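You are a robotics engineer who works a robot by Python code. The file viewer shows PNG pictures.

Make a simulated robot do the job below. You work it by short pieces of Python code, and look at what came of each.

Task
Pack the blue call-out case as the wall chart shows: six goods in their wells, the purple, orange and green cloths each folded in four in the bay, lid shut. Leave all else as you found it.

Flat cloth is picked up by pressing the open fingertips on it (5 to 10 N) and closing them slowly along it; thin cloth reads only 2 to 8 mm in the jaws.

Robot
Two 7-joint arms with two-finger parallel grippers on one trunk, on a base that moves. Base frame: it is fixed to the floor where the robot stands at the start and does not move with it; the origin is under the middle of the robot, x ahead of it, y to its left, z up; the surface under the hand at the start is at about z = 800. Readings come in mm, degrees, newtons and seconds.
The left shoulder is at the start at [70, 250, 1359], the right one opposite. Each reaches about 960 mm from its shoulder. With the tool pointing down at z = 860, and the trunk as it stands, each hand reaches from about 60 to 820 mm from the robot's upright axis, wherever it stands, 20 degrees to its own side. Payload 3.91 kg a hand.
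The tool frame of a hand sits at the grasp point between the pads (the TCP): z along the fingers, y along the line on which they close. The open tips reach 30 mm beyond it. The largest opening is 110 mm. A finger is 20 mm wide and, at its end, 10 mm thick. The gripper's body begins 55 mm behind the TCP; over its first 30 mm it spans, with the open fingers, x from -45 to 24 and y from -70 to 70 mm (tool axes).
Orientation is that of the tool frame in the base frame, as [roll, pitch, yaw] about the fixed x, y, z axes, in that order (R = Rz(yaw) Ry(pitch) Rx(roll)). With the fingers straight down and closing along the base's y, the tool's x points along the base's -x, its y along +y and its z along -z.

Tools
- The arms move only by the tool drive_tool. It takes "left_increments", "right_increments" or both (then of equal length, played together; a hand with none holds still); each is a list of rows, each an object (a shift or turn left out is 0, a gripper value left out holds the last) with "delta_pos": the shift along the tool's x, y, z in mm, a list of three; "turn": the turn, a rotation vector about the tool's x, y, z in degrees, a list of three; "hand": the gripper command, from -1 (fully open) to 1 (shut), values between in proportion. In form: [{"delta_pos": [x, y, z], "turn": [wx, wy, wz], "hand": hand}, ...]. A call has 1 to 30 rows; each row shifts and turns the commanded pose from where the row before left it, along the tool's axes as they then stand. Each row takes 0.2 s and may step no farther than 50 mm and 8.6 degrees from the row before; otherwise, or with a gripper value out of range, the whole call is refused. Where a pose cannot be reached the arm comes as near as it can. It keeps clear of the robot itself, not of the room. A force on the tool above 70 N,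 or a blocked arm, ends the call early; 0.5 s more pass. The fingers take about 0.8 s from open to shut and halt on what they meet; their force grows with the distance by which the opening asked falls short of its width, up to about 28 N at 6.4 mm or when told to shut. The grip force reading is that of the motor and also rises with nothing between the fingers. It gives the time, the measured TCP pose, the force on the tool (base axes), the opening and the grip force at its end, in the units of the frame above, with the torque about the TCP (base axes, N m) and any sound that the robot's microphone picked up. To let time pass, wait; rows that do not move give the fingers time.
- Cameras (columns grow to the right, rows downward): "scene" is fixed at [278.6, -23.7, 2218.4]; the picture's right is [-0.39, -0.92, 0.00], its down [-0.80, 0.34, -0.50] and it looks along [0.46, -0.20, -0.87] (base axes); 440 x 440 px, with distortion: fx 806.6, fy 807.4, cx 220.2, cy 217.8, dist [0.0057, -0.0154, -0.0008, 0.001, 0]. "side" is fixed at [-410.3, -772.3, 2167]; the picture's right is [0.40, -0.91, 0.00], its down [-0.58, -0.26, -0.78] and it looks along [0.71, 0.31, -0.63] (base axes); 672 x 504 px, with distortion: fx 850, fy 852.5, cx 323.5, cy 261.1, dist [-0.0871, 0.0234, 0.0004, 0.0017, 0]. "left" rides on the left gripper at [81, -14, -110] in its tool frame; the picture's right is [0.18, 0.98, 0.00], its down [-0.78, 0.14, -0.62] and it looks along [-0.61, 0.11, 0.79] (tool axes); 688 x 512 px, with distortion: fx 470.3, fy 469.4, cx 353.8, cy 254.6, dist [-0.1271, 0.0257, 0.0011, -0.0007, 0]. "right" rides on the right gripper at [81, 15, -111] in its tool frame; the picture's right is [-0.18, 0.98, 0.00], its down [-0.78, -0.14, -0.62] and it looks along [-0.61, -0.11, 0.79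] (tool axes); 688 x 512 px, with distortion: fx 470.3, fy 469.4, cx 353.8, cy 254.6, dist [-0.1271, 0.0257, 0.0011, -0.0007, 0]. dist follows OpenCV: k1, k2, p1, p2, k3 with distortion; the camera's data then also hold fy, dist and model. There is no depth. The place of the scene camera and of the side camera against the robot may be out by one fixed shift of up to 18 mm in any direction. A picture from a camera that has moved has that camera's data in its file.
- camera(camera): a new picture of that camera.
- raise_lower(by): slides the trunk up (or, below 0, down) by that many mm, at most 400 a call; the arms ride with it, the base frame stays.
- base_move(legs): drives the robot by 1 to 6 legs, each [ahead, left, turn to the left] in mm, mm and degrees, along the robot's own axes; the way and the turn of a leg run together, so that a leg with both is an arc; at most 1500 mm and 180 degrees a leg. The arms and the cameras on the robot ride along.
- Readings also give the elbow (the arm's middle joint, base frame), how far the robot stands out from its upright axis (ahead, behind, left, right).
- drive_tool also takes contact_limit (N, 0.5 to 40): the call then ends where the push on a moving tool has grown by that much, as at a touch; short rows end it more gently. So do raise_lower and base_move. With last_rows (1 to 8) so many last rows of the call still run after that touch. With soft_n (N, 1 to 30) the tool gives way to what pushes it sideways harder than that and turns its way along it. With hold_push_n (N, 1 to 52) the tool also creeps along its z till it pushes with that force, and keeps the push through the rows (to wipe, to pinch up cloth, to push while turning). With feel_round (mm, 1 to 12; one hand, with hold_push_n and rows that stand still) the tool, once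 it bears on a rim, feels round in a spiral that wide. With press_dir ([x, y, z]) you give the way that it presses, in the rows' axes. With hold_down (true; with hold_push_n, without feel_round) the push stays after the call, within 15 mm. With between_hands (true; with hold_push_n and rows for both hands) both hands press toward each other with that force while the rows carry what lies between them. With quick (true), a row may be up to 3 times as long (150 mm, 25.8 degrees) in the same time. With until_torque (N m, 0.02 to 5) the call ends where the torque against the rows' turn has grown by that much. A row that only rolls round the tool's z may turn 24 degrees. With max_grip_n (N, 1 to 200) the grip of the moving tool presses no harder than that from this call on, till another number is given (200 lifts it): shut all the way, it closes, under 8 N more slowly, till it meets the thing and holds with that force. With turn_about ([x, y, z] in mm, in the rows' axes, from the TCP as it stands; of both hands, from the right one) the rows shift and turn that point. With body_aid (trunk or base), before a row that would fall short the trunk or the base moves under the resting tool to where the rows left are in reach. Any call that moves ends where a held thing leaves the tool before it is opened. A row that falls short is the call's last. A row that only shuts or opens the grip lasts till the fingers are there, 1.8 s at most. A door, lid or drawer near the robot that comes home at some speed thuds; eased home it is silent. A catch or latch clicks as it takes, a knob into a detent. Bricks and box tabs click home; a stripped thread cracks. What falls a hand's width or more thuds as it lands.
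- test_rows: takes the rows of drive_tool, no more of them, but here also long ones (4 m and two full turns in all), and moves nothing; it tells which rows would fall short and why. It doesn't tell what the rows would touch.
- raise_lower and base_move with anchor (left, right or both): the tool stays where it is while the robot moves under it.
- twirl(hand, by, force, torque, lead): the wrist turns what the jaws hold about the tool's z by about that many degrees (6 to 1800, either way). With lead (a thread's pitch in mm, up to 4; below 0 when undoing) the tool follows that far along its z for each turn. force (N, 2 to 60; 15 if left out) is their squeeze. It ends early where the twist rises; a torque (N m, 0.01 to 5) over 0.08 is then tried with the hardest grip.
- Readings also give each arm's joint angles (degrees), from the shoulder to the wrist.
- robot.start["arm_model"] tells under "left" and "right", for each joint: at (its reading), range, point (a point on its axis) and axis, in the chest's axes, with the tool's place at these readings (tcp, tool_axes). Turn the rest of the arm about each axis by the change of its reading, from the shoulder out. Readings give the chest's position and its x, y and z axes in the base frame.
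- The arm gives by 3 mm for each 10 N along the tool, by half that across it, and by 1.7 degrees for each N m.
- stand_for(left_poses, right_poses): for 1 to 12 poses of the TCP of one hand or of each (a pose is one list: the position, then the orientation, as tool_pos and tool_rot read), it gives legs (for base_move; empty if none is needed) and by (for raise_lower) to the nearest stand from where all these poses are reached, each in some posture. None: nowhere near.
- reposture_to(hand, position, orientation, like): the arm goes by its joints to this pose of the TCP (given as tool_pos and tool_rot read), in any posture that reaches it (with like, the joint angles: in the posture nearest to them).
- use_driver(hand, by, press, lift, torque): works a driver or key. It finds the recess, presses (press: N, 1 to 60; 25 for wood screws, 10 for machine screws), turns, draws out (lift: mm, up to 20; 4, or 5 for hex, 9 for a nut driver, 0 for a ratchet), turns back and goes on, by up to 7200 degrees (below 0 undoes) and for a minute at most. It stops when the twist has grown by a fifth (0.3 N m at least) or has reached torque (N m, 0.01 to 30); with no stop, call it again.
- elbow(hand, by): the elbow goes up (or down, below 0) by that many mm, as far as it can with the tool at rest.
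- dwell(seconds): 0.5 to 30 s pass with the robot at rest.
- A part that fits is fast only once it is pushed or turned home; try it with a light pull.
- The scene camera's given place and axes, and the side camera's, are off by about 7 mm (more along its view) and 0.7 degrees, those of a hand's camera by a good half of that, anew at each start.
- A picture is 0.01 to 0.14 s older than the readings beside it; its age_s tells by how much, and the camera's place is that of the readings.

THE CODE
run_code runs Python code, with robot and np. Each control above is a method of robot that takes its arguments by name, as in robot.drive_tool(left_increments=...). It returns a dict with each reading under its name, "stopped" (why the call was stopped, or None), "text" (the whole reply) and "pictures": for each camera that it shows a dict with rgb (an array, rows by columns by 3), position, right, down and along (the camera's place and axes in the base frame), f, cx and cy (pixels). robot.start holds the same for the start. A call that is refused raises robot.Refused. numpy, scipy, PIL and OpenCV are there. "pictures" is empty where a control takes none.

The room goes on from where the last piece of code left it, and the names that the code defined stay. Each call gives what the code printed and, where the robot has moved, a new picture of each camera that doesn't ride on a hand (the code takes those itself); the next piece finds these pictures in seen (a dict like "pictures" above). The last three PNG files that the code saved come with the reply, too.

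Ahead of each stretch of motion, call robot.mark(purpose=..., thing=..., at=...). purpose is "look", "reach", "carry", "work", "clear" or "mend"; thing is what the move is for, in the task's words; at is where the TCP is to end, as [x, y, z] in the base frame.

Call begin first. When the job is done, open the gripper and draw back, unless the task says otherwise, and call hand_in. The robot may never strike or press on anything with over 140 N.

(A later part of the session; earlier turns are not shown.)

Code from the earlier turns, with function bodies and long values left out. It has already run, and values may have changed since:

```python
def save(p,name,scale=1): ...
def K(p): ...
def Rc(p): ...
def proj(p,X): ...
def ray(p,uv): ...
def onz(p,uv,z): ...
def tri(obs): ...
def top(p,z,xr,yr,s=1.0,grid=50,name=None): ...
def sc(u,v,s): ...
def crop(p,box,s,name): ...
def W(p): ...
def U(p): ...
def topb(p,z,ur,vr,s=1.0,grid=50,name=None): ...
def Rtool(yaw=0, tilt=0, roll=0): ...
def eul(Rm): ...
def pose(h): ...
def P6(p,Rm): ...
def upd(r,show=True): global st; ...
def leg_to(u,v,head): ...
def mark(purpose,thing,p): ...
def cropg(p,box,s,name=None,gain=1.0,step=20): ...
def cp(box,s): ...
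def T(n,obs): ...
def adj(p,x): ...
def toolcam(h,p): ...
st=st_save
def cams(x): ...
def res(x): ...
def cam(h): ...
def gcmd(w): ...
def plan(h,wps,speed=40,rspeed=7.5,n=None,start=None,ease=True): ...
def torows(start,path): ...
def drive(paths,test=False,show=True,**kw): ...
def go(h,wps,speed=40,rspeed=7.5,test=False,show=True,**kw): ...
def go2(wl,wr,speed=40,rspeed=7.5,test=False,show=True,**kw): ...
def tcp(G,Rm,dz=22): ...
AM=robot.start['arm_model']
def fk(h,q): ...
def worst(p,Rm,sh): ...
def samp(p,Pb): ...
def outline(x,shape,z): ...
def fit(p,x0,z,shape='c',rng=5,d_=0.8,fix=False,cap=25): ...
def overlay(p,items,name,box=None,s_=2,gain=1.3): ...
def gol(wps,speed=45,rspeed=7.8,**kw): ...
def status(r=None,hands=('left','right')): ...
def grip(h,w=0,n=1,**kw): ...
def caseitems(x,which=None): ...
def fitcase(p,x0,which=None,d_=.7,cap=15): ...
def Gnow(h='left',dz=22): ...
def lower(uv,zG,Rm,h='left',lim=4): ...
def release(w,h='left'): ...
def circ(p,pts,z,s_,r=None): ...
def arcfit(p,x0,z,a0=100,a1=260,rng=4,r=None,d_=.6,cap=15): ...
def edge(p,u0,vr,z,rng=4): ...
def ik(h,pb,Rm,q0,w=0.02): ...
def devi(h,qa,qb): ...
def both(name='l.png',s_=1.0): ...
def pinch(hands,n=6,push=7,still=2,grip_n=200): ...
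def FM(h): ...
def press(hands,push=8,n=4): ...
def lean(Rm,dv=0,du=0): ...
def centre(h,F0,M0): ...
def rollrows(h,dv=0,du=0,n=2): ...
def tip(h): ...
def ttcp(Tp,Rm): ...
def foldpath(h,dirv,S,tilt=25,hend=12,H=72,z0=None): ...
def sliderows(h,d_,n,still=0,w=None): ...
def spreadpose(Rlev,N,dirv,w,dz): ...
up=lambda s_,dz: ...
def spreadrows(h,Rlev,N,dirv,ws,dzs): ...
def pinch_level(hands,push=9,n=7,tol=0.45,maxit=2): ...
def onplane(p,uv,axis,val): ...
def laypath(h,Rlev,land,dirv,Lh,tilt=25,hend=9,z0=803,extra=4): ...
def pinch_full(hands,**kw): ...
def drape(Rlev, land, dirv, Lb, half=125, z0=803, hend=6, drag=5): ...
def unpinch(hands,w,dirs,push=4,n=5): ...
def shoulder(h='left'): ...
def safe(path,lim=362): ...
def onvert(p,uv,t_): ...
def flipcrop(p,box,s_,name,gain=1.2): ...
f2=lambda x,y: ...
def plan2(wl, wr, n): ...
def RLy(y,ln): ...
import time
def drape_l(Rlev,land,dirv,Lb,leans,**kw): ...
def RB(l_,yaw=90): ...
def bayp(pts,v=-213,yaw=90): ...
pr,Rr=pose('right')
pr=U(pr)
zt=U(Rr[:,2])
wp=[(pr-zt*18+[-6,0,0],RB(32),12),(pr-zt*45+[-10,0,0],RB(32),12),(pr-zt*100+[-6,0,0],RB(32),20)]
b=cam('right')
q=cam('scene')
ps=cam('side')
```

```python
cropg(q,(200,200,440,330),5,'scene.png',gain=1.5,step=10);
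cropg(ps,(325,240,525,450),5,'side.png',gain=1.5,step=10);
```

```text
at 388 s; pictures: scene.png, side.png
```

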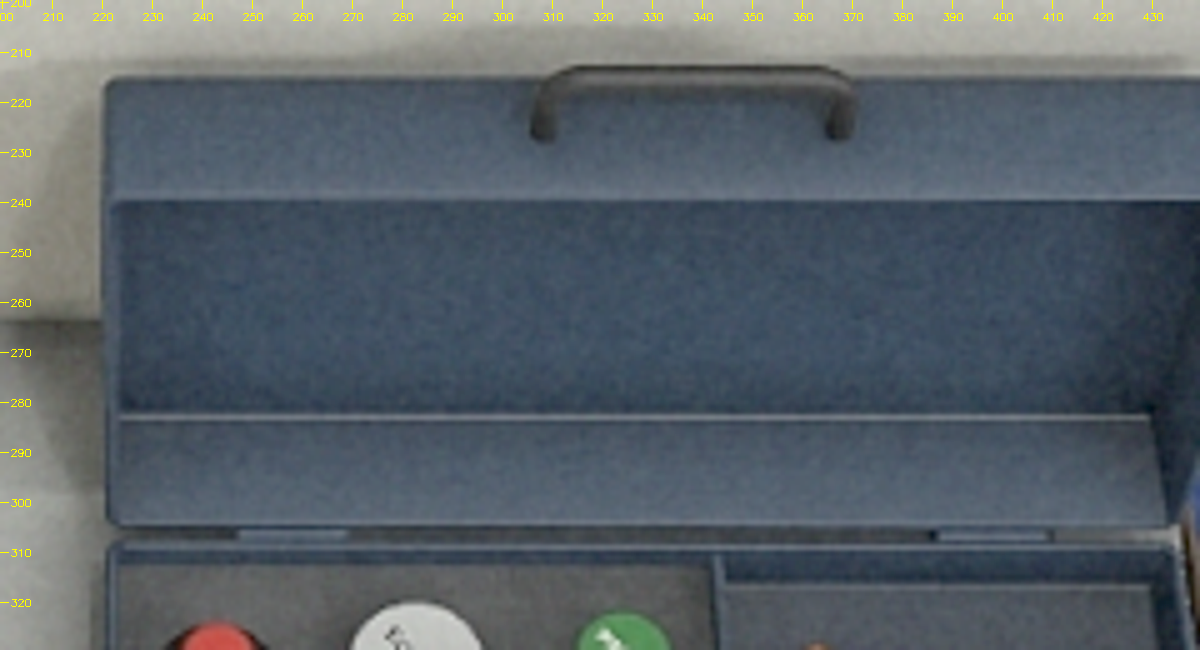

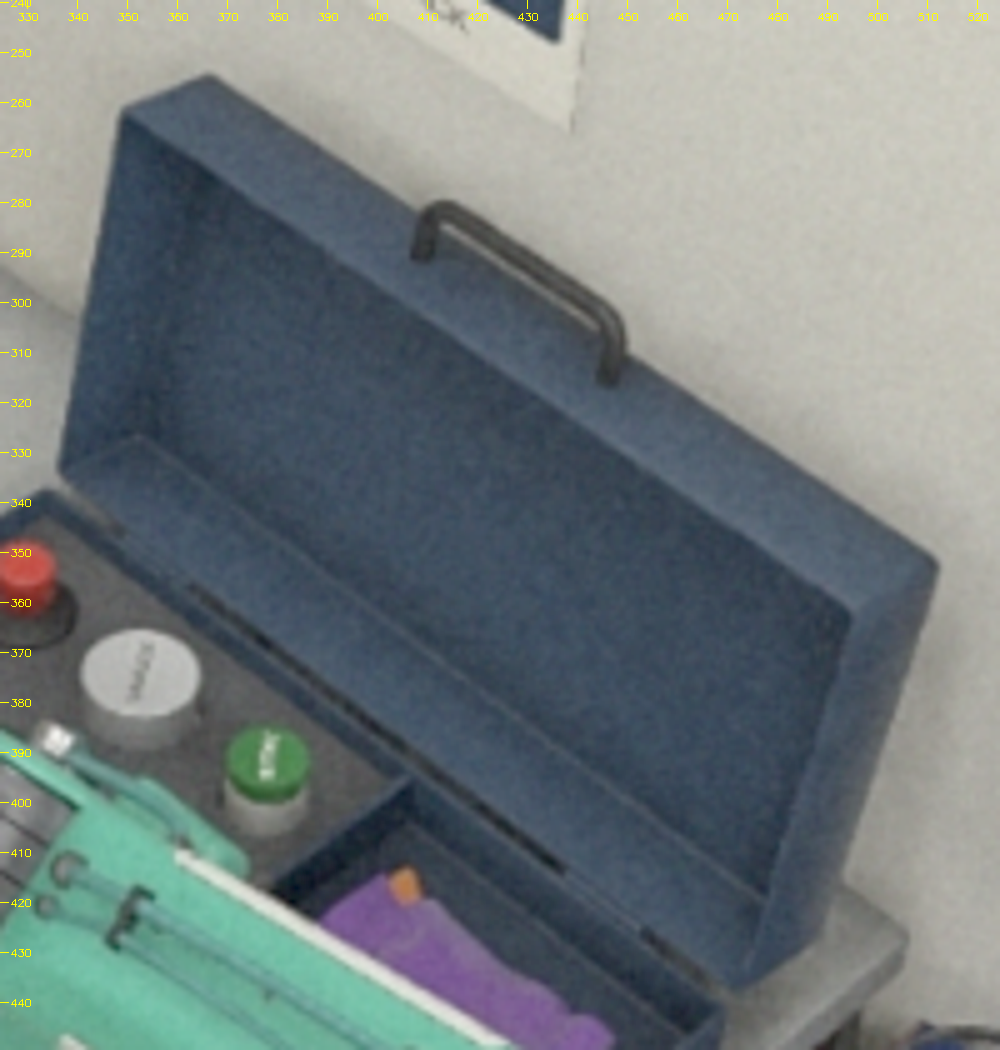

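```python
T('foot L',[(q,(308,225.5)),(ps,(408.8,290.3))]); T('foot R',[(q,(367.3,225.5)),(ps,(446,315))])
T('bar L',[(q,(315,214.5)),(ps,(415,282))]); T('bar R',[(q,(363,214.5)),(ps,(445,301.5))])
T('lid rim top L',[(q,(220.5,239)),(ps,(348.5,261.5))]); T('lid back top L',[(q,(221,215)),(ps,(366.5,254.3))])
T('lid rim bottom L',[(q,(221.5,304)),(ps,(336,334))]); T('case back L',[(q,(222,308.3)),(ps,(334,337.3))])
T('hinge L a',[(q,(247,306.5)),(ps,(349,346.5))]);T('hinge L b',[(q,(269,306.5)),(ps,(362,356.5))]);T('hinge R a',[(q,(387,306.5)),(ps,(437,414))]);T('hinge R b',[(q,(409,306.5)),(ps,(452.5,425.5))])
for uv in [(495,362),(512,352.5)]: print(onplane(ps,uv,1,-298))
print(shoulder('right'),shoulder('left'))
print(AM['right']['range'])
```

```text
foot L [ 932.6  -50.4 1028. ] [0.2, 0.2]
foot R [ 932.2 -150.2 1029. ] [0.5, 0.5]
bar L [ 938.8  -59.9 1053.2] [0.4, 0.4]
bar R [ 938.3 -139.6 1054.2] [0.1, 0.1]
lid rim top L [ 906.    97.5 1028.1] [0.5, 0.5]
lid back top L [ 958.3   96.5 1019.2] [0.1, 0.1]
lid rim bottom L [872.2  96.4 838. ] [0.1, 0.1]
case back L [865.6  95.5 832.9] [0.3, 0.3]
hinge L a [867.2  49.1 837.5] [0.3, 0.3]
hinge L b [867.2   8.4 837.3] [0.3, 0.3]
hinge R a [ 866.6 -209.6  838. ] [0.6, 0.6]
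hinge R b [ 867.  -250.4  837.7] [0.3, 0.3]
[ 899.9 -298.  1034. ]
[ 953.6 -298.  1021.8]
[ 150.3 -501.8 1172.4] [  25.6  -17.6 1171.9]
[[-66.0, 170.0], [-23.0, 147.0], [-147.0, 147.0], [2.0, 144.0], [-164.0, 164.0], [-115.0, 115.0], [-172.0, 172.0]]
at 388 s; pictures: none, as the robot has not moved
```

```python
HG=np.array([860.,830.]); BAR=np.array([930.5,1051.]); VB=-115.
def barpose(ang,phi,dep=10,HG=HG,BAR=BAR,dr=0,w=0):
    r0=BAR-HG; r0=r0*(1+dr/np.linalg.norm(r0)); c,s=np.cos(np.radians(ang)),np.sin(np.radians(ang))
    p_=HG+np.array([c*r0[0]-s*r0[1],s*r0[0]+c*r0[1]]); Rm=RB(phi)
    tp=np.array([p_[0],VB,p_[1]])+dep*U(Rm[:,2]); return (ttcp(tp,Rm),Rm,w)
wp=[(ttcp([745,-175,1045],RB(38)),RB(38),22),barpose(0,44,-42,w=22)]
full=wp+[barpose(0,44,10,w=22)]+[barpose(a_,44+a_*0.16) for a_ in (20,40,60,80,101)]
P=plan('right',full,speed=150,rspeed=30,n=16)
r=robot.test_rows(right_increments=torows(pose('right'),P)); print(r['text'])
q0=np.array(st['right_joint angles'])
for w_ in full:
    q0,e,err=ik('right',w_[0],w_[1],q0); print(np.round(w_[0]),np.round(q0),np.round(e),round(err,2))
```

```text
every row is in reach
[ 727. -175. 1069.] [ 96.  23. -91.  92.  57. -87.  -6.] [ 547. -540. 1209.] 0.0
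[ 880. -115. 1103.] [ 96.   6. -91.  50.  56. -72. -26.] [ 540. -420. 1215.] 0.01
[ 917. -115. 1065.] [ 93.   1. -91.  37.  56. -65. -32.] [ 534. -387. 1192.] 0.0
[ 836. -115. 1075.] [ 95.  10. -93.  65.  50. -75. -14.] [ 547. -454. 1204.] 0.01
[ 757. -115. 1057.] [ 94.  14. -95.  84.  44. -83.  -1.] [ 549. -480. 1200.] 0.0
[ 688. -115. 1013.] [ 91.  14. -98.  96.  37. -90.  10.] [ 550. -482. 1178.] 0.0
[ 638. -115.  949.] [  86.   12. -103.  101.   29.  -94.   19.] [ 548. -468. 1140.] 0.0
[ 612. -115.  867.] [  79.    9. -110.   99.   19.  -95.   26.] [ 539. -450. 1091.] 0.0
at 388 s; pictures: scene, side
```

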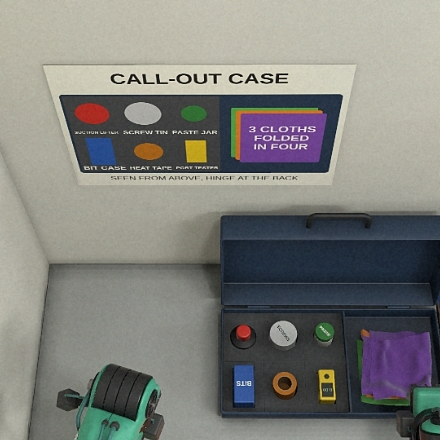

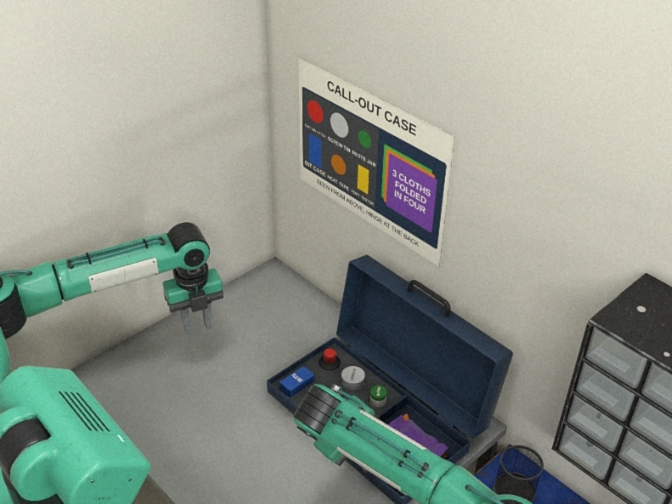

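```python
mark('reach','lid',wp[-1][0])
go('right',wp,speed=32)
b=cam('right'); save(b,'l.png',1.5); bA=b
q=cam('scene'); cropg(q,(330,290,440,430),6,'scene.png',gain=1.2);
ps=cam('side'); cropg(ps,(340,390,480,504),6,'side.png');
```

```text
right tcp [ 880.4 -114.7 1102.2] G [ 895.6 -114.7 1086.3] z [0.69, -0.0, -0.72] w 20.5 gf 0.1 F [-0.1  0.9  0.2] elb [ 540.1 -425.3 1215. ] q [96, 6, -90, 51, 56, -73, -26] chest z 1170.3
at 392 s; pictures: scene, side, l.png, scene.png, side.png
```

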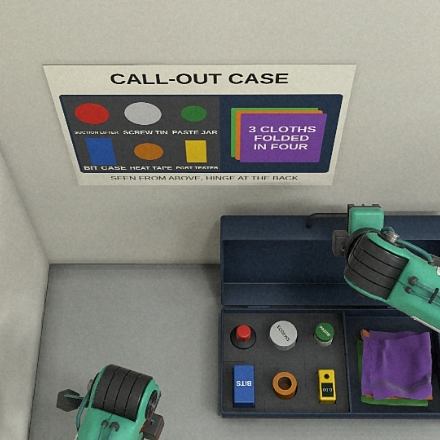

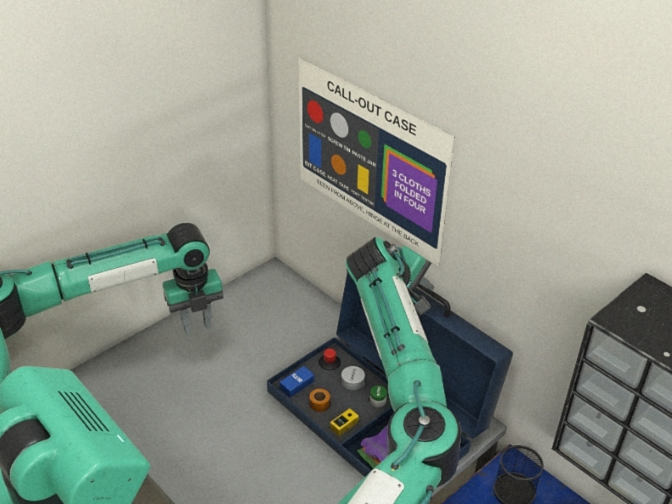

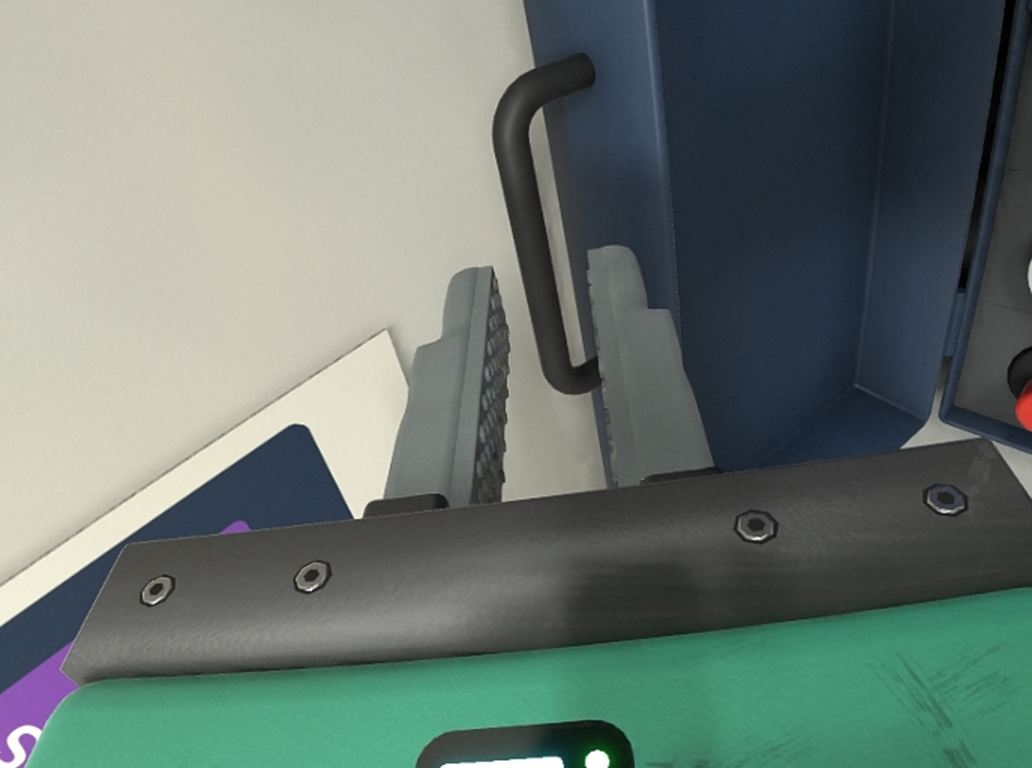

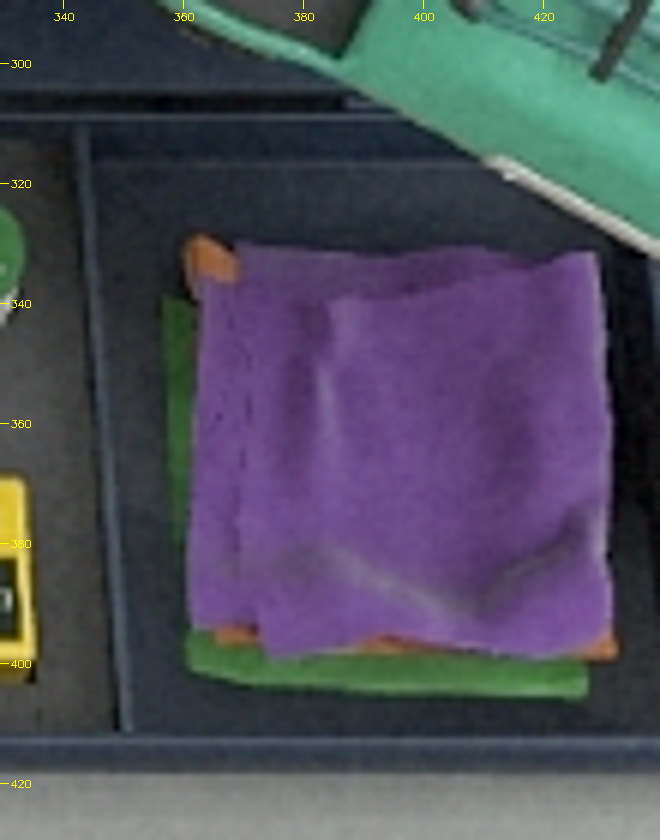

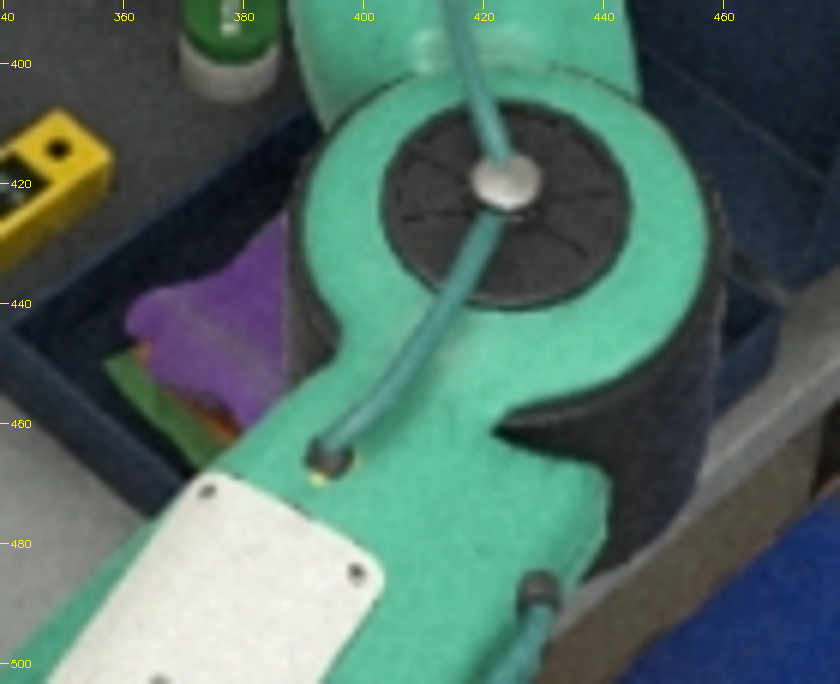

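```python
T('purple near-left',[(ps,(361,443)),(q,(361.8,393))])
T('purple near-left top',[(ps,(365,451.5)),(q,(374,398.5))])
T('green near-left',[(ps,(357,450)),(q,(361,401))])
# bar: centre line in the right camera
for uv in [(512/1.5,150/1.5),(532/1.5,255/1.5),(552/1.5,355/1.5)]:
    o=U(b['position']); d_=U(ray(b,uv)[0]); print(o,d_*100,onplane(b,uv,2,1051))
print('foot R',onplane(b,(585/1.5,70/1.5),1,-150))
print('bar diam px',(531-494)/1.5)
X=T('foot R',[(b,(585/1.5,70/1.5)),(q,(367.3,225.5))])
print('case back-left corner',onplane(b,(944/1.5,412/1.5),1,96))
print('hinge L',onplane(b,(958/1.5,290/1.5),1,8),onplane(b,(950/1.5,355/1.5),1,49))
print(tip('right'))
```

```text
purple near-left [ 707.2 -151.4  826. ] [0.3, 0.3]
purple near-left top [ 697.5 -172.   826.8] [0.7, 0.7]
green near-left [ 697.  -151.1  812.4] [0.3, 0.3]
[ 795.5 -198.7 1173.2] [ 71.4  32.4 -62.1] [ 936.  -134.9 1051. ]
[ 795.5 -198.7 1173.2] [ 67.2  45.8 -58.2] [ 936.6 -102.4 1051. ]
[ 795.5 -198.7 1173.2] [ 61.6  58.1 -53.3] [ 936.7  -65.4 1051. ]
foot R [ 926.3 -150.  1028.6]
bar diam px 24.666666666666668
foot R [ 931.6 -149.6 1025.4] [2.1, 2.1]
case back-left corner [864.3  96.  824.9]
hinge L [868.7   8.  835.4] [866.2  49.  834.1]
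[ 901.1 -114.7 1080.5]
at 392 s; pictures: none, as the robot has not moved
```

```python
BAR=np.array([934.3,1053.]); HG=np.array([864.,832.])
wp=[barpose(0,44,-18,HG,BAR,w=20.5),barpose(0,44,11,HG,BAR,w=20.5)]
mark('reach','lid',wp[-1][0])
r=go('right',wp,speed=12,contact_limit=6)
b=cam('right'); save(b,'l0.png',1.5)
if not r['stopped']:
    grip('right',0,n=2)
    b=cam('right'); save(b,'l.png',1.5)
```

```text
right tcp [ 921.1 -115.3 1067.5] G [ 936.4 -115.2 1051.7] z [0.7, 0.0, -0.72] w 20.5 gf 0.1 F [0.  0.7 0.1] elb [ 534.2 -393.5 1191.9] q [93, 1, -90, 37, 55, -66, -32] chest z 1170.3
right tcp [ 921.1 -114.7 1066.9] G [ 936.4 -114.7 1051.1] z [0.7, 0.0, -0.72] w 9.6 gf 27.5 F [-0.4 -0.3  0. ] elb [ 534.6 -391.9 1190.9] q [93, 1, -90, 37, 55, -66, -32] chest z 1170.3
at 396 s; pictures: scene, side, l0.png, l.png
```

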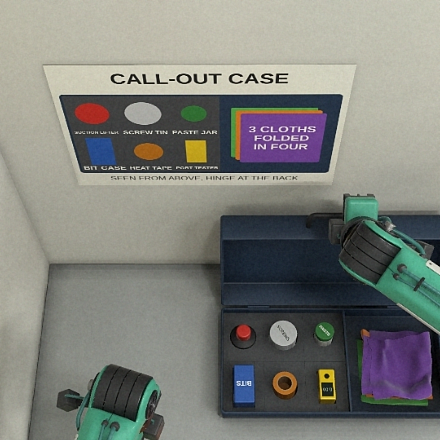

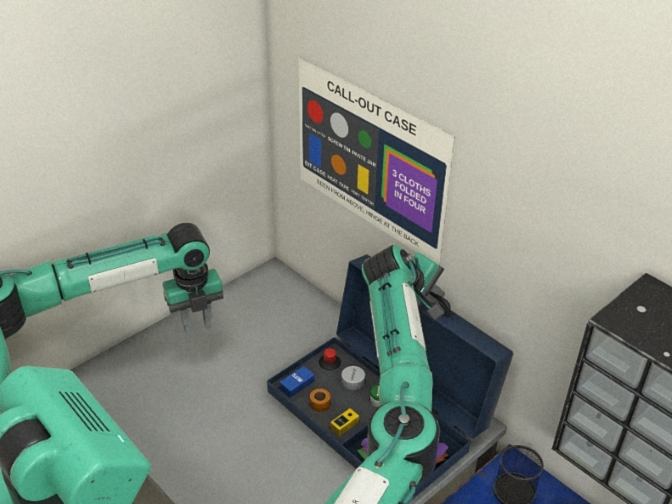

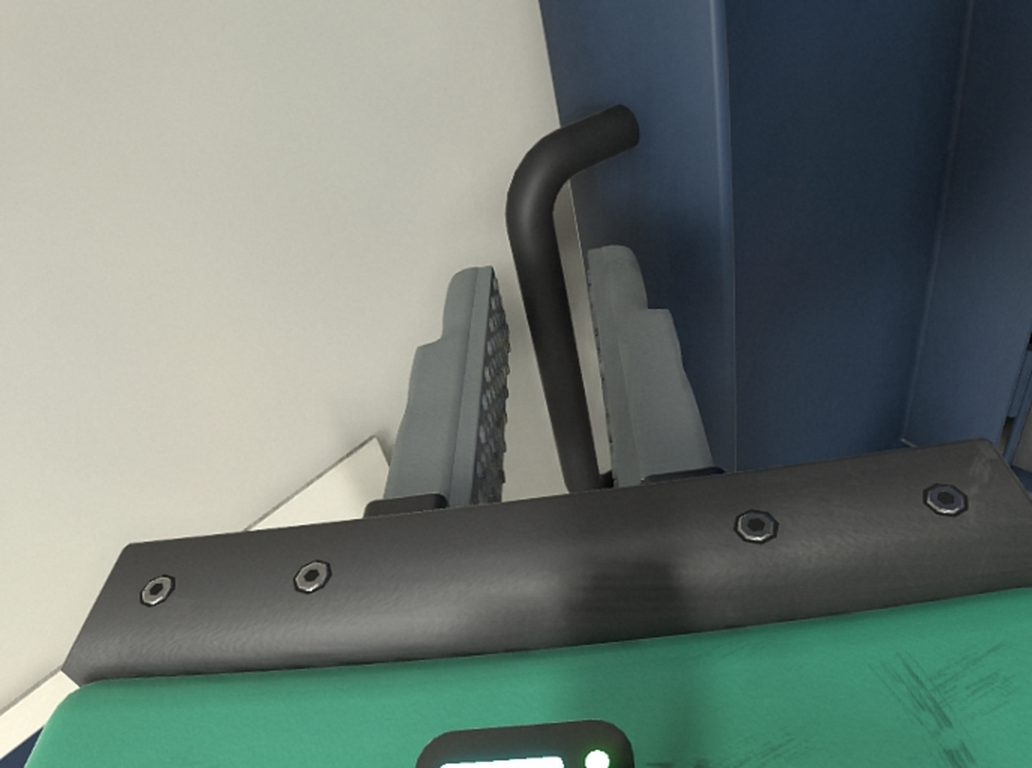

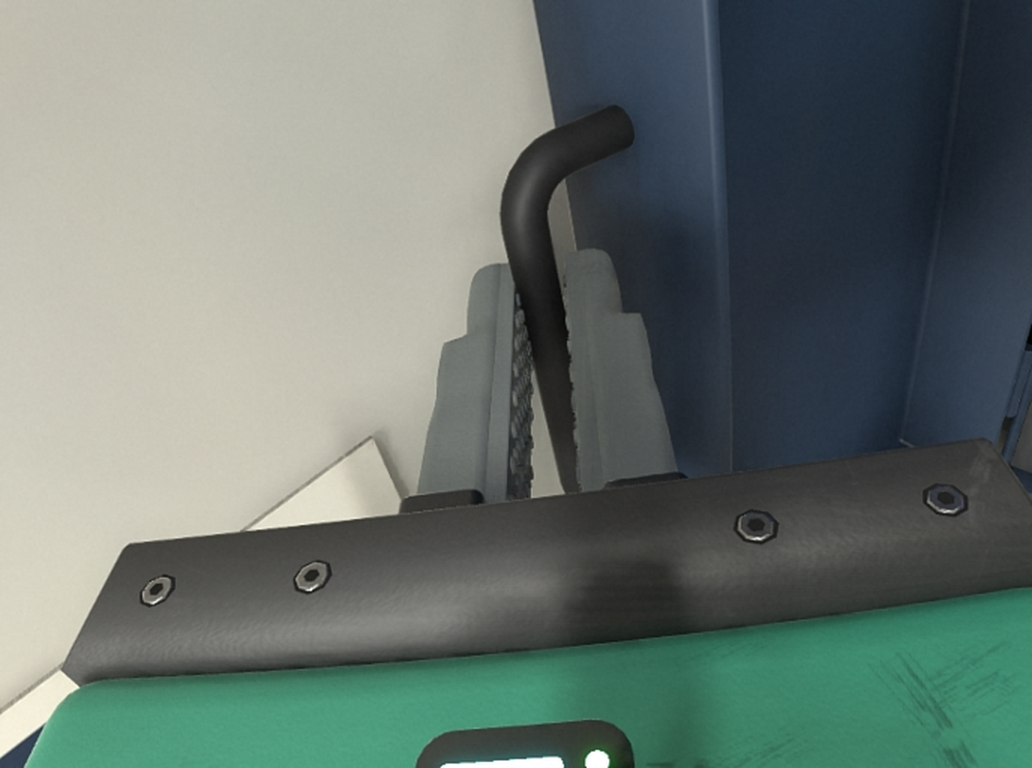

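```python
bar0=tip('right')-11*U(pose('right')[1][:,2]); print(bar0)
BAR=bar0[[0,2]].copy(); VB=bar0[1]; F0=U(st['right_contact_force'])
def arcp(ang,dr=0):
    sh_=np.array([-3.,-2.])*ang/101
    return barpose(ang,44+ang*0.12,11,HG+sh_,BAR+sh_,dr)
def arcF(ang):
    r0=BAR-HG; th=np.arctan2(r0[1],r0[0])+np.radians(ang); F=U(st['right_contact_force'])-F0
    print('radial',round(F[0]*np.cos(th)+F[2]*np.sin(th),1),'tangential (closing +)',round(-F[0]*np.sin(th)+F[2]*np.cos(th),1),'v',round(F[1],1))
mark('work','lid',arcp(101)[0])
r=drive({'right':[arcp(a_) for a_ in np.r_[1,np.arange(3,41,2.5)]]},contact_limit=12)
arcF(40.5); print(r['text'][-600:])
b=cam('right'); save(b,'l.png',1.5)
```

```text
[ 934.3 -114.7 1053.3]
Traceback (most recent call last):
  File "code150", line 10, in <module>
    r=drive({'right':[arcp(a_) for a_ in np.r_[1,np.arange(3,41,2.5)]]},contact_limit=12)
  File "code10", line 59, in drive
    r=upd(robot.drive_tool(**rows,**kw),show)
          ~~~~~~~~~~~~~~~~^^^^^^^^^^^^^
Refused: row 1 steps farther than a row can; nothing moved
at 396 s; pictures: scene, side
```

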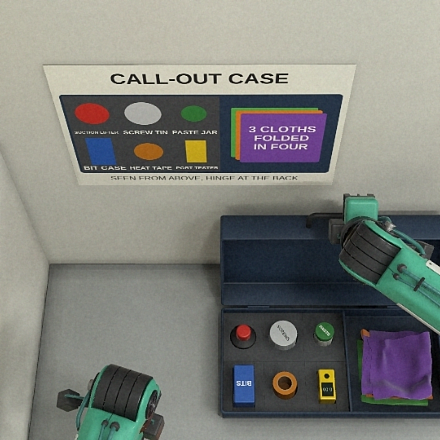

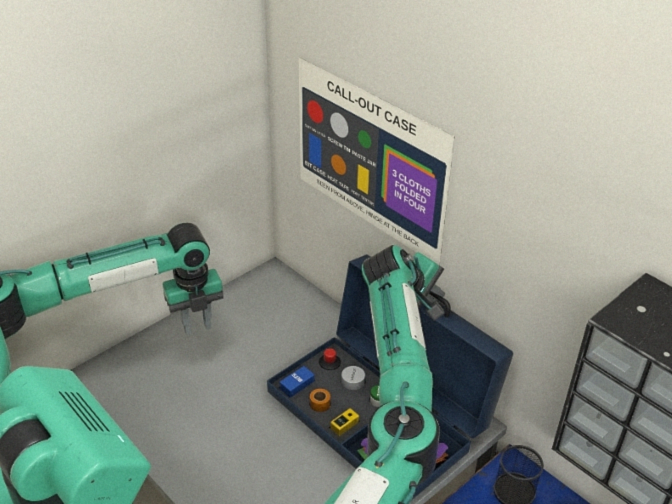

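```python
def arcpath(angs,dr=0): return [(W(x[0]),x[1],0) for x in (arcp(a_,dr) for a_ in angs)]
P=arcpath(np.r_[1,np.arange(3,41,2.5)])
rows=torows(pose('right'),P); print(np.round([r_['delta_pos'] for r_ in rows[:3]],1)); assert max(np.linalg.norm(r_['delta_pos']) for r_ in rows)<12
r=drive({'right':P},contact_limit=12)
arcF(40.5)
b=cam('right'); save(b,'l.png',1.5)
```

```text
[[-0.1  2.  -3.6]
 [-0.   4.2 -7. ]
 [ 0.   5.6 -8.6]]
right tcp [ 757.6 -115.6 1058.7] G [ 774.2 -115.5 1044.3] z [0.76, 0.0, -0.65] w 9.6 gf 27.1 F [ 0.  -0.8  1. ] elb [ 549.  -483.9 1202.1] q [95, 14, -95, 84, 46, -83, -2] chest z 1169.7
radial 0.8 tangential (closing +) -0.8 v -0.5
at 403 s; pictures: scene, side, l.png
```

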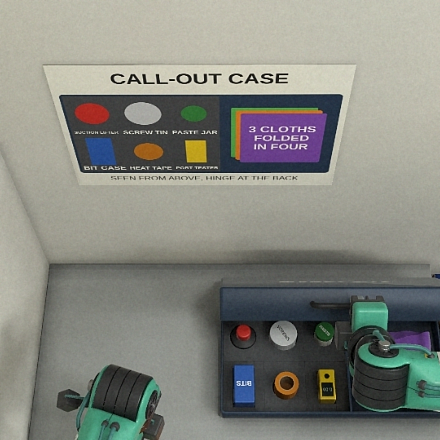

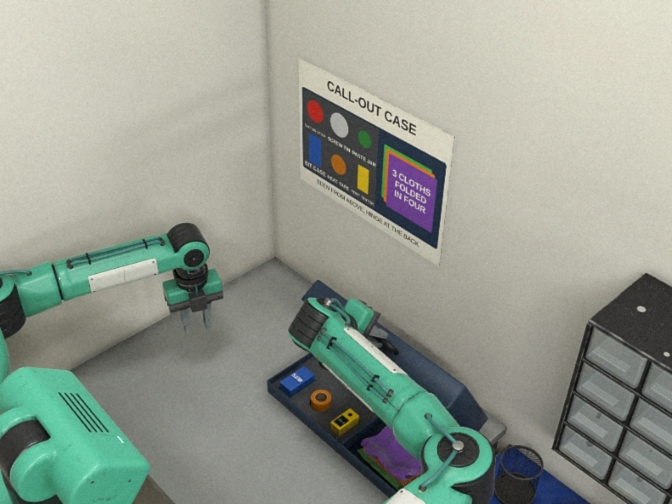

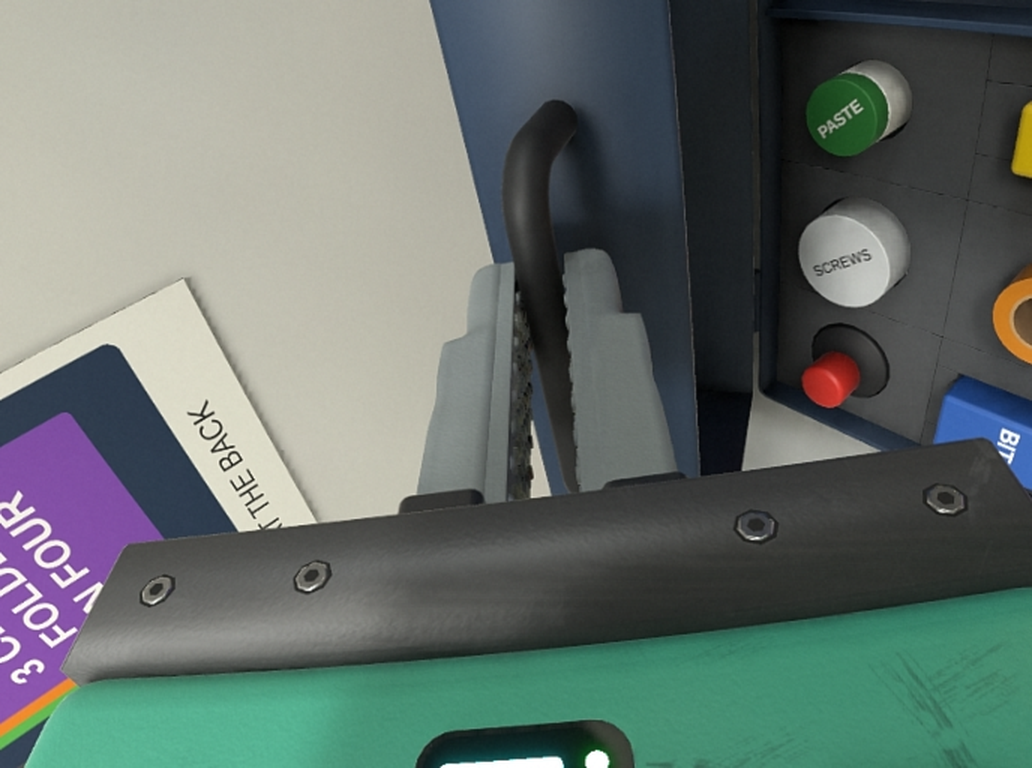

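```python
r=drive({'right':arcpath([42,45,49,53,57,61,65,69,73,77,81,84.5,87.5,89.5,90.5])})
arcF(90.5)
b=cam('right'); save(b,'l0.png',1.5)
F1=U(st['right_contact_force'])
if not r['stopped'] and np.linalg.norm(F1-F0)<9:
    r=drive({'right':arcpath(np.r_[np.arange(91.5,99,1.0),np.arange(99,105.1,0.5)])},contact_limit=6)
    print([l for l in r['text'].split('\n') if 'ound' in l or 'click' in l or 'stop' in l.lower()])
    bar=tip('right')-11*U(pose('right')[1][:,2]); print('bar',bar); arcF(101)
b=cam('right'); save(b,'l.png',1.5)
ps=cam('side'); cropg(ps,(250,300,500,504),4,'side.png',gain=1.4);
```

```text
right tcp [ 624.5 -115.1  908.1] G [ 642.5 -115.2  895.5] z [0.82, -0.0, -0.57] w 9.6 gf 27.5 F [ 1.9 -0.2 -2.2] elb [ 546.3 -462.3 1126.1] q [84, 11, -107, 101, 29, -94, 22] chest z 1170.0
radial -2.9 tangential (closing +) 1.4 v 0.1
STOPPED: stopped in row 9 (right hand): the force on the tool changed by as much as was asked; the commanded pose now lies on the row's line, as far along as the tool got
right tcp [ 617.4 -114.4  883.5] G [ 635.7 -114.4  871.3] z [0.83, 0.0, -0.56] w 9.6 gf 27.9 F [2.2 0.1 2.4] elb [ 543.  -457.2 1107.8] q [82, 10, -108, 100, 25, -94, 24] chest z 1169.9
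['stops so far: 1', "stopped in row 9 (right hand): the force on the tool changed by as much as was asked; the commanded pose now lies on the row's line, as far along as the tool got"]
bar [ 633.2 -114.4  872.9]
radial -2.4 tangential (closing +) -2.7 v 0.4
at 409 s; pictures: scene, side, l0.png, l.png, side.png
```

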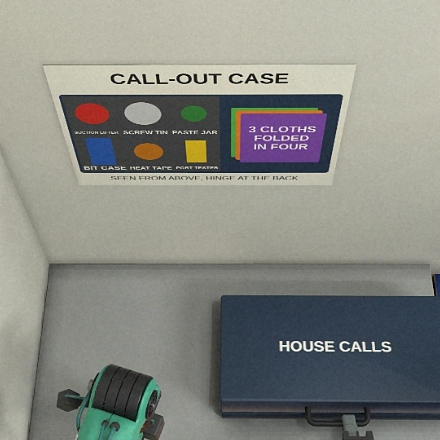

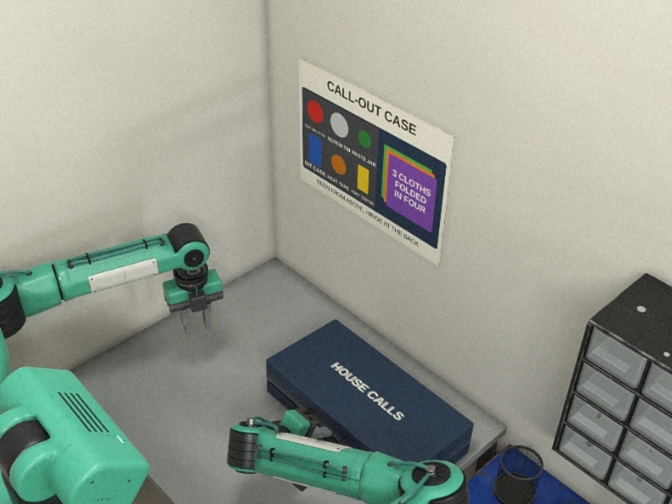

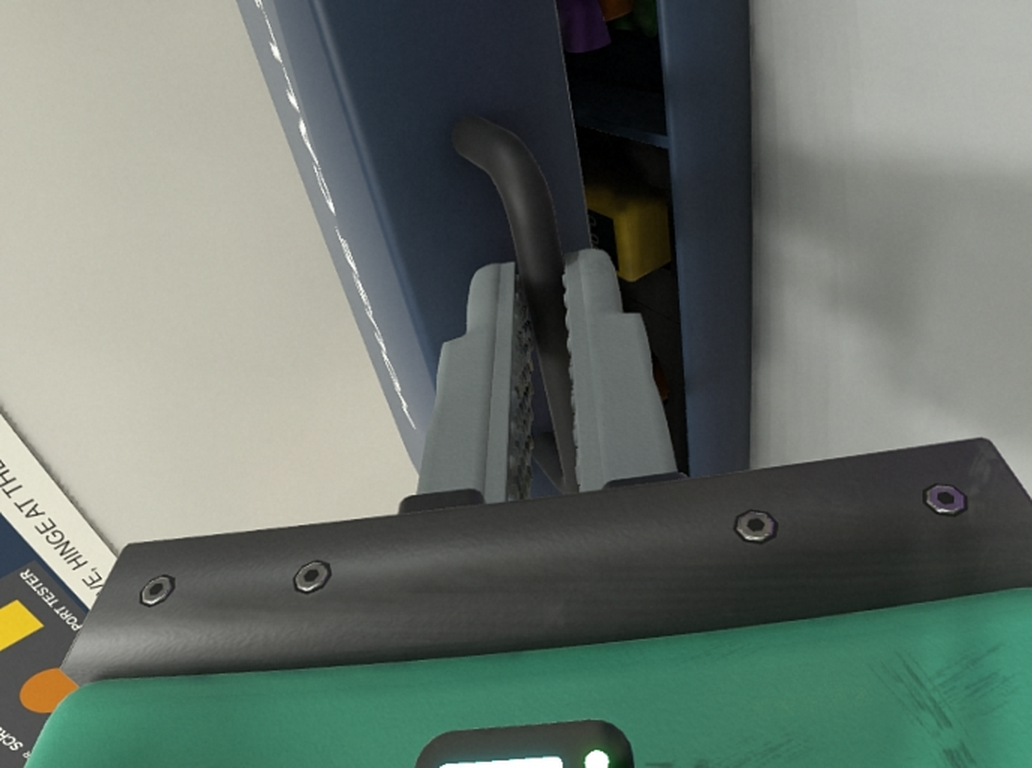

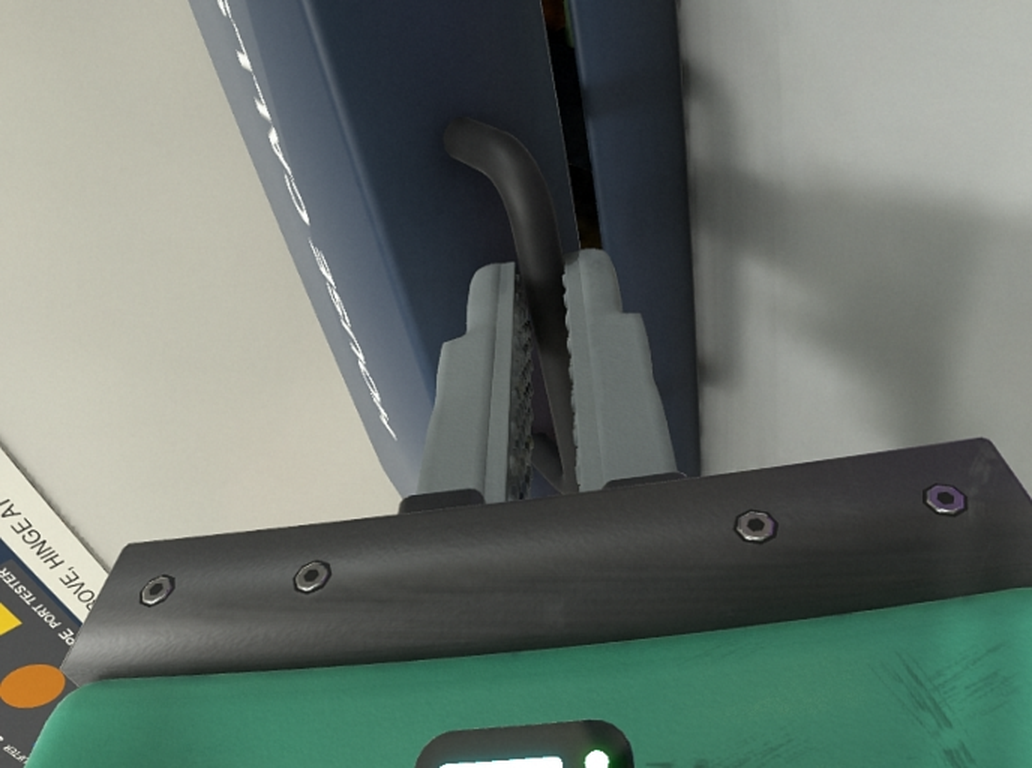

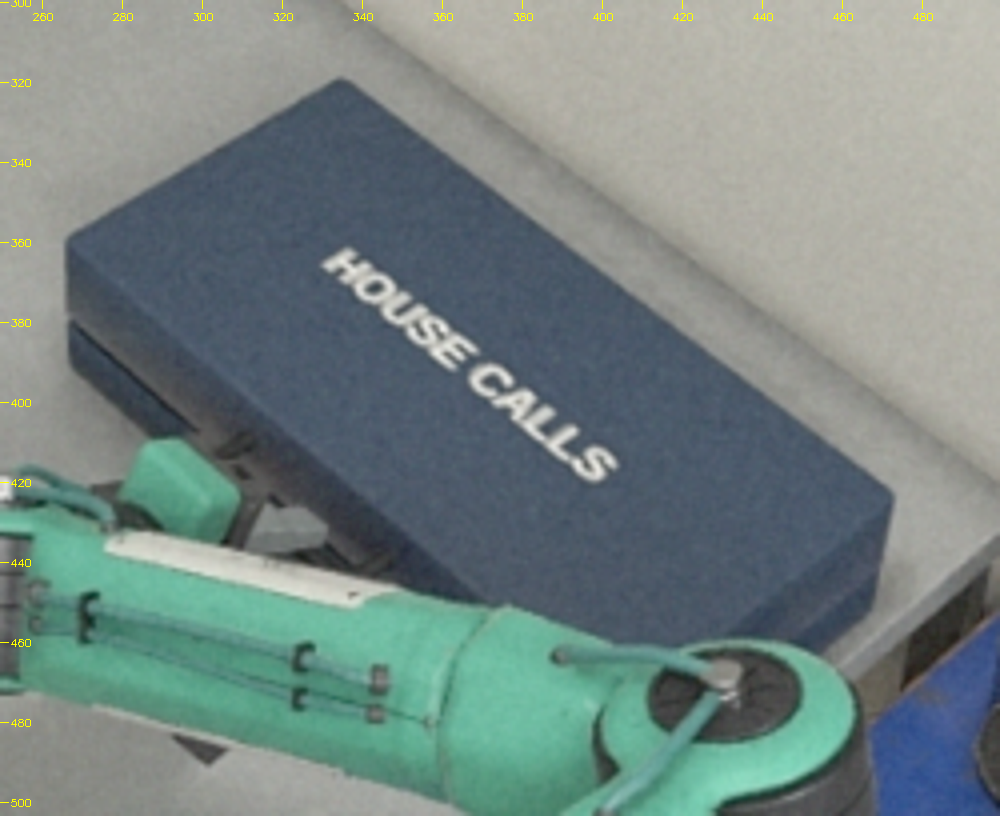

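```python
r0=BAR-HG; bar=tip('right')-11*U(pose('right')[1][:,2])
pr,Rr=pose('right'); pr=U(pr)
dirn=np.array([-0.13,0,-0.99])
P=[(W(pr+dirn*s_),Rr,0) for s_ in np.arange(1.5,19.6,1.5)]
r=drive({'right':P},contact_limit=20)
print(r['text'])
b=cam('right'); save(b,'l.png',1.5)
```

```text
STOPPED: stopped in row 13 (right hand): the force on the tool changed by as much as was asked; the commanded pose now lies on the row's line, as far along as the tool got
right tcp [ 615.5 -114.4  874.1] G [ 633.9 -114.4  862. ] z [0.84, -0.0, -0.55] w 9.6 gf 28.1 F [ 1.9 -0.8  2.7] elb [ 542.1 -455.3 1101. ] q [81, 10, -109, 100, 24, -94, 25] chest z 1169.7
heard: click
time_s: 412.0
left_tool_pos: [639.8, -30.2, 973.0]
left_tool_rot: [179.7, -0.1, 47.0]
left_contact_force: [-0.2, -0.6, 0.6]
left_moment: [0.1, -0.03, 0.0]
left_gripper_width: 31.7
left_finger_force: 0.1
left_joint angles: [88.2, 46.6, -87.6, 79.4, 88.3, -90.4, -91.4]
left_elbow: [344.0, 199.8, 1161.9]
right_tool_pos: [520.7, -347.6, 874.1]
right_tool_rot: [-123.3, -0.2, -113.1]
right_contact_force: [1.4, -1.5, 2.7]
right_moment: [-0.22, -0.05, -0.12]
right_gripper_width: 9.6
right_finger_force: 28.1
right_joint angles: [80.9, 9.8, -108.8, 99.7, 24.0, -94.2, 24.9]
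right_elbow: [318.9, -632.0, 1101.0]
right joints allow a turn about the tool's z of: [210.0, -230.0]
trunk travel left (down, up): [-605.0, 335.0]
robot x, y, heading: [-91.1, -266.0, -8.8]
stands out: [750.0, 290.0, 600.0, 370.0]
chest position: [-86.7, -265.1, 1169.7]
chest axes: [[0.9883, -0.1522, -0.0042], [0.1522, 0.9883, -0.0011], [0.0043, 0.0005, 1.0]]
heard: click
stops so far: 1
stopped in row 13 (right hand): the force on the tool changed by as much as was asked; the commanded pose now lies on the row's line, as far along as the tool got
at 412 s; pictures: scene, side, l.png
```

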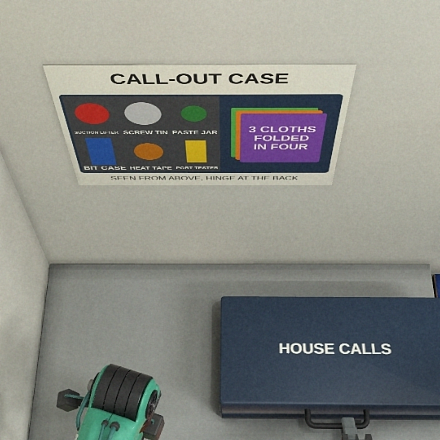

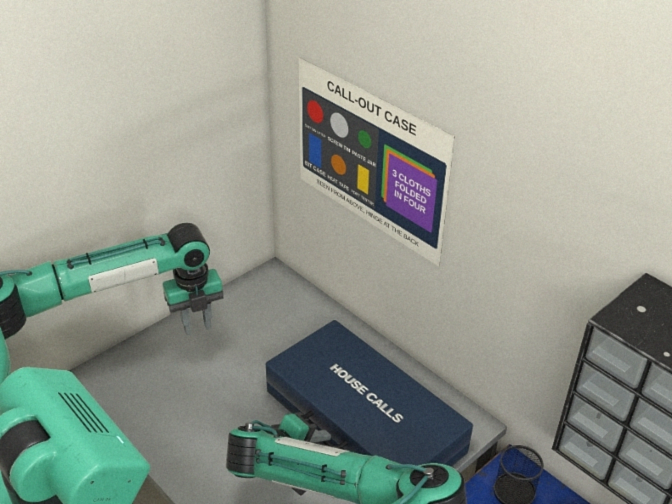

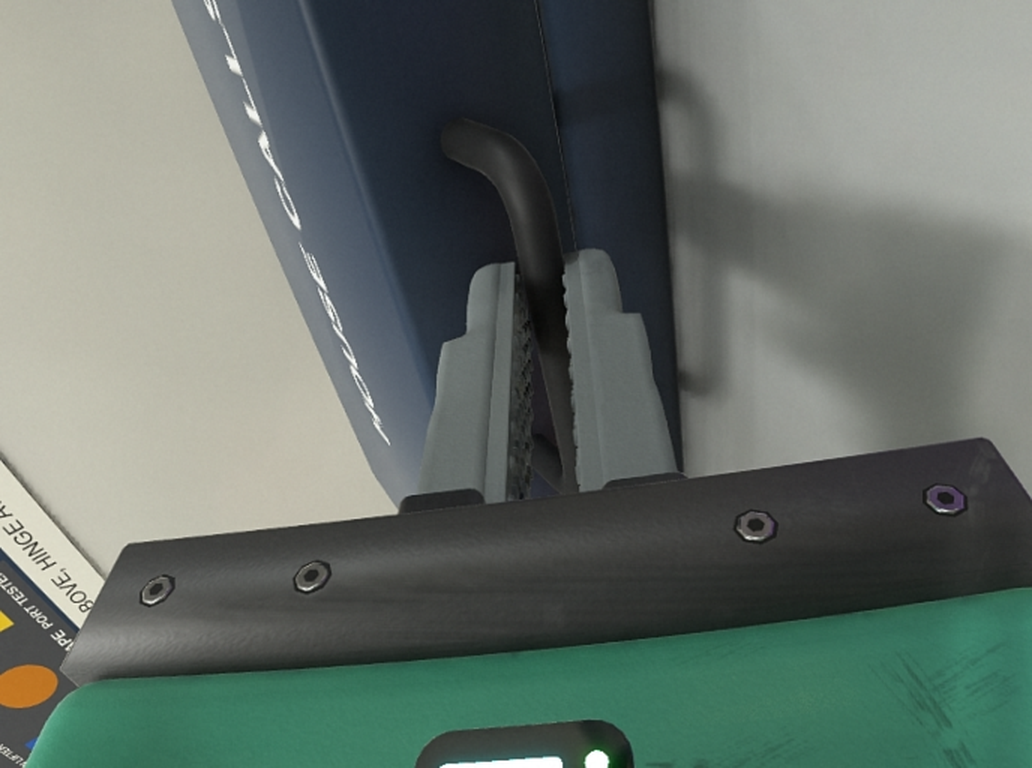

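```python
pr,Rr=pose('right'); pr=U(pr); zt=U(Rr[:,2])
mark('clear','lid',(500,-200,985))
grip('right',21,n=2)
go('right',[(pr-zt*28,RB(56),21),(pr-zt*70,RB(52),60),(np.array([500,-200,985.]),RB(35),105)],speed=26)
b=cam('right'); save(b,'l.png',1.5)
q=cam('scene'); cropg(q,(200,270,440,440),4.5,'scene.png',gain=1.4);
ps=cam('side'); cropg(ps,(250,300,672,504),2.6,'side.png',gain=1.3);
```

```text
right tcp [ 616.3 -113.3  872.8] G [ 634.4 -113.2  860.4] z [0.83, 0.0, -0.56] w 20.5 gf 0.1 F [0.4 0.7 0. ] elb [ 541.8 -456.6 1098.9] q [81, 10, -108, 100, 25, -94, 25] chest z 1170.0
right tcp [ 499.7 -200.8  985. ] G [ 512.3 -200.8  967. ] z [0.57, -0.0, -0.82] w 105.0 gf 0.1 F [0.2 0.4 0.3] elb [ 549.7 -533.6 1177.8] q [91, 21, -96, 126, 57, -102, 28] chest z 1170.0
at 416 s; pictures: scene, side, l.png, scene.png, side.png
```

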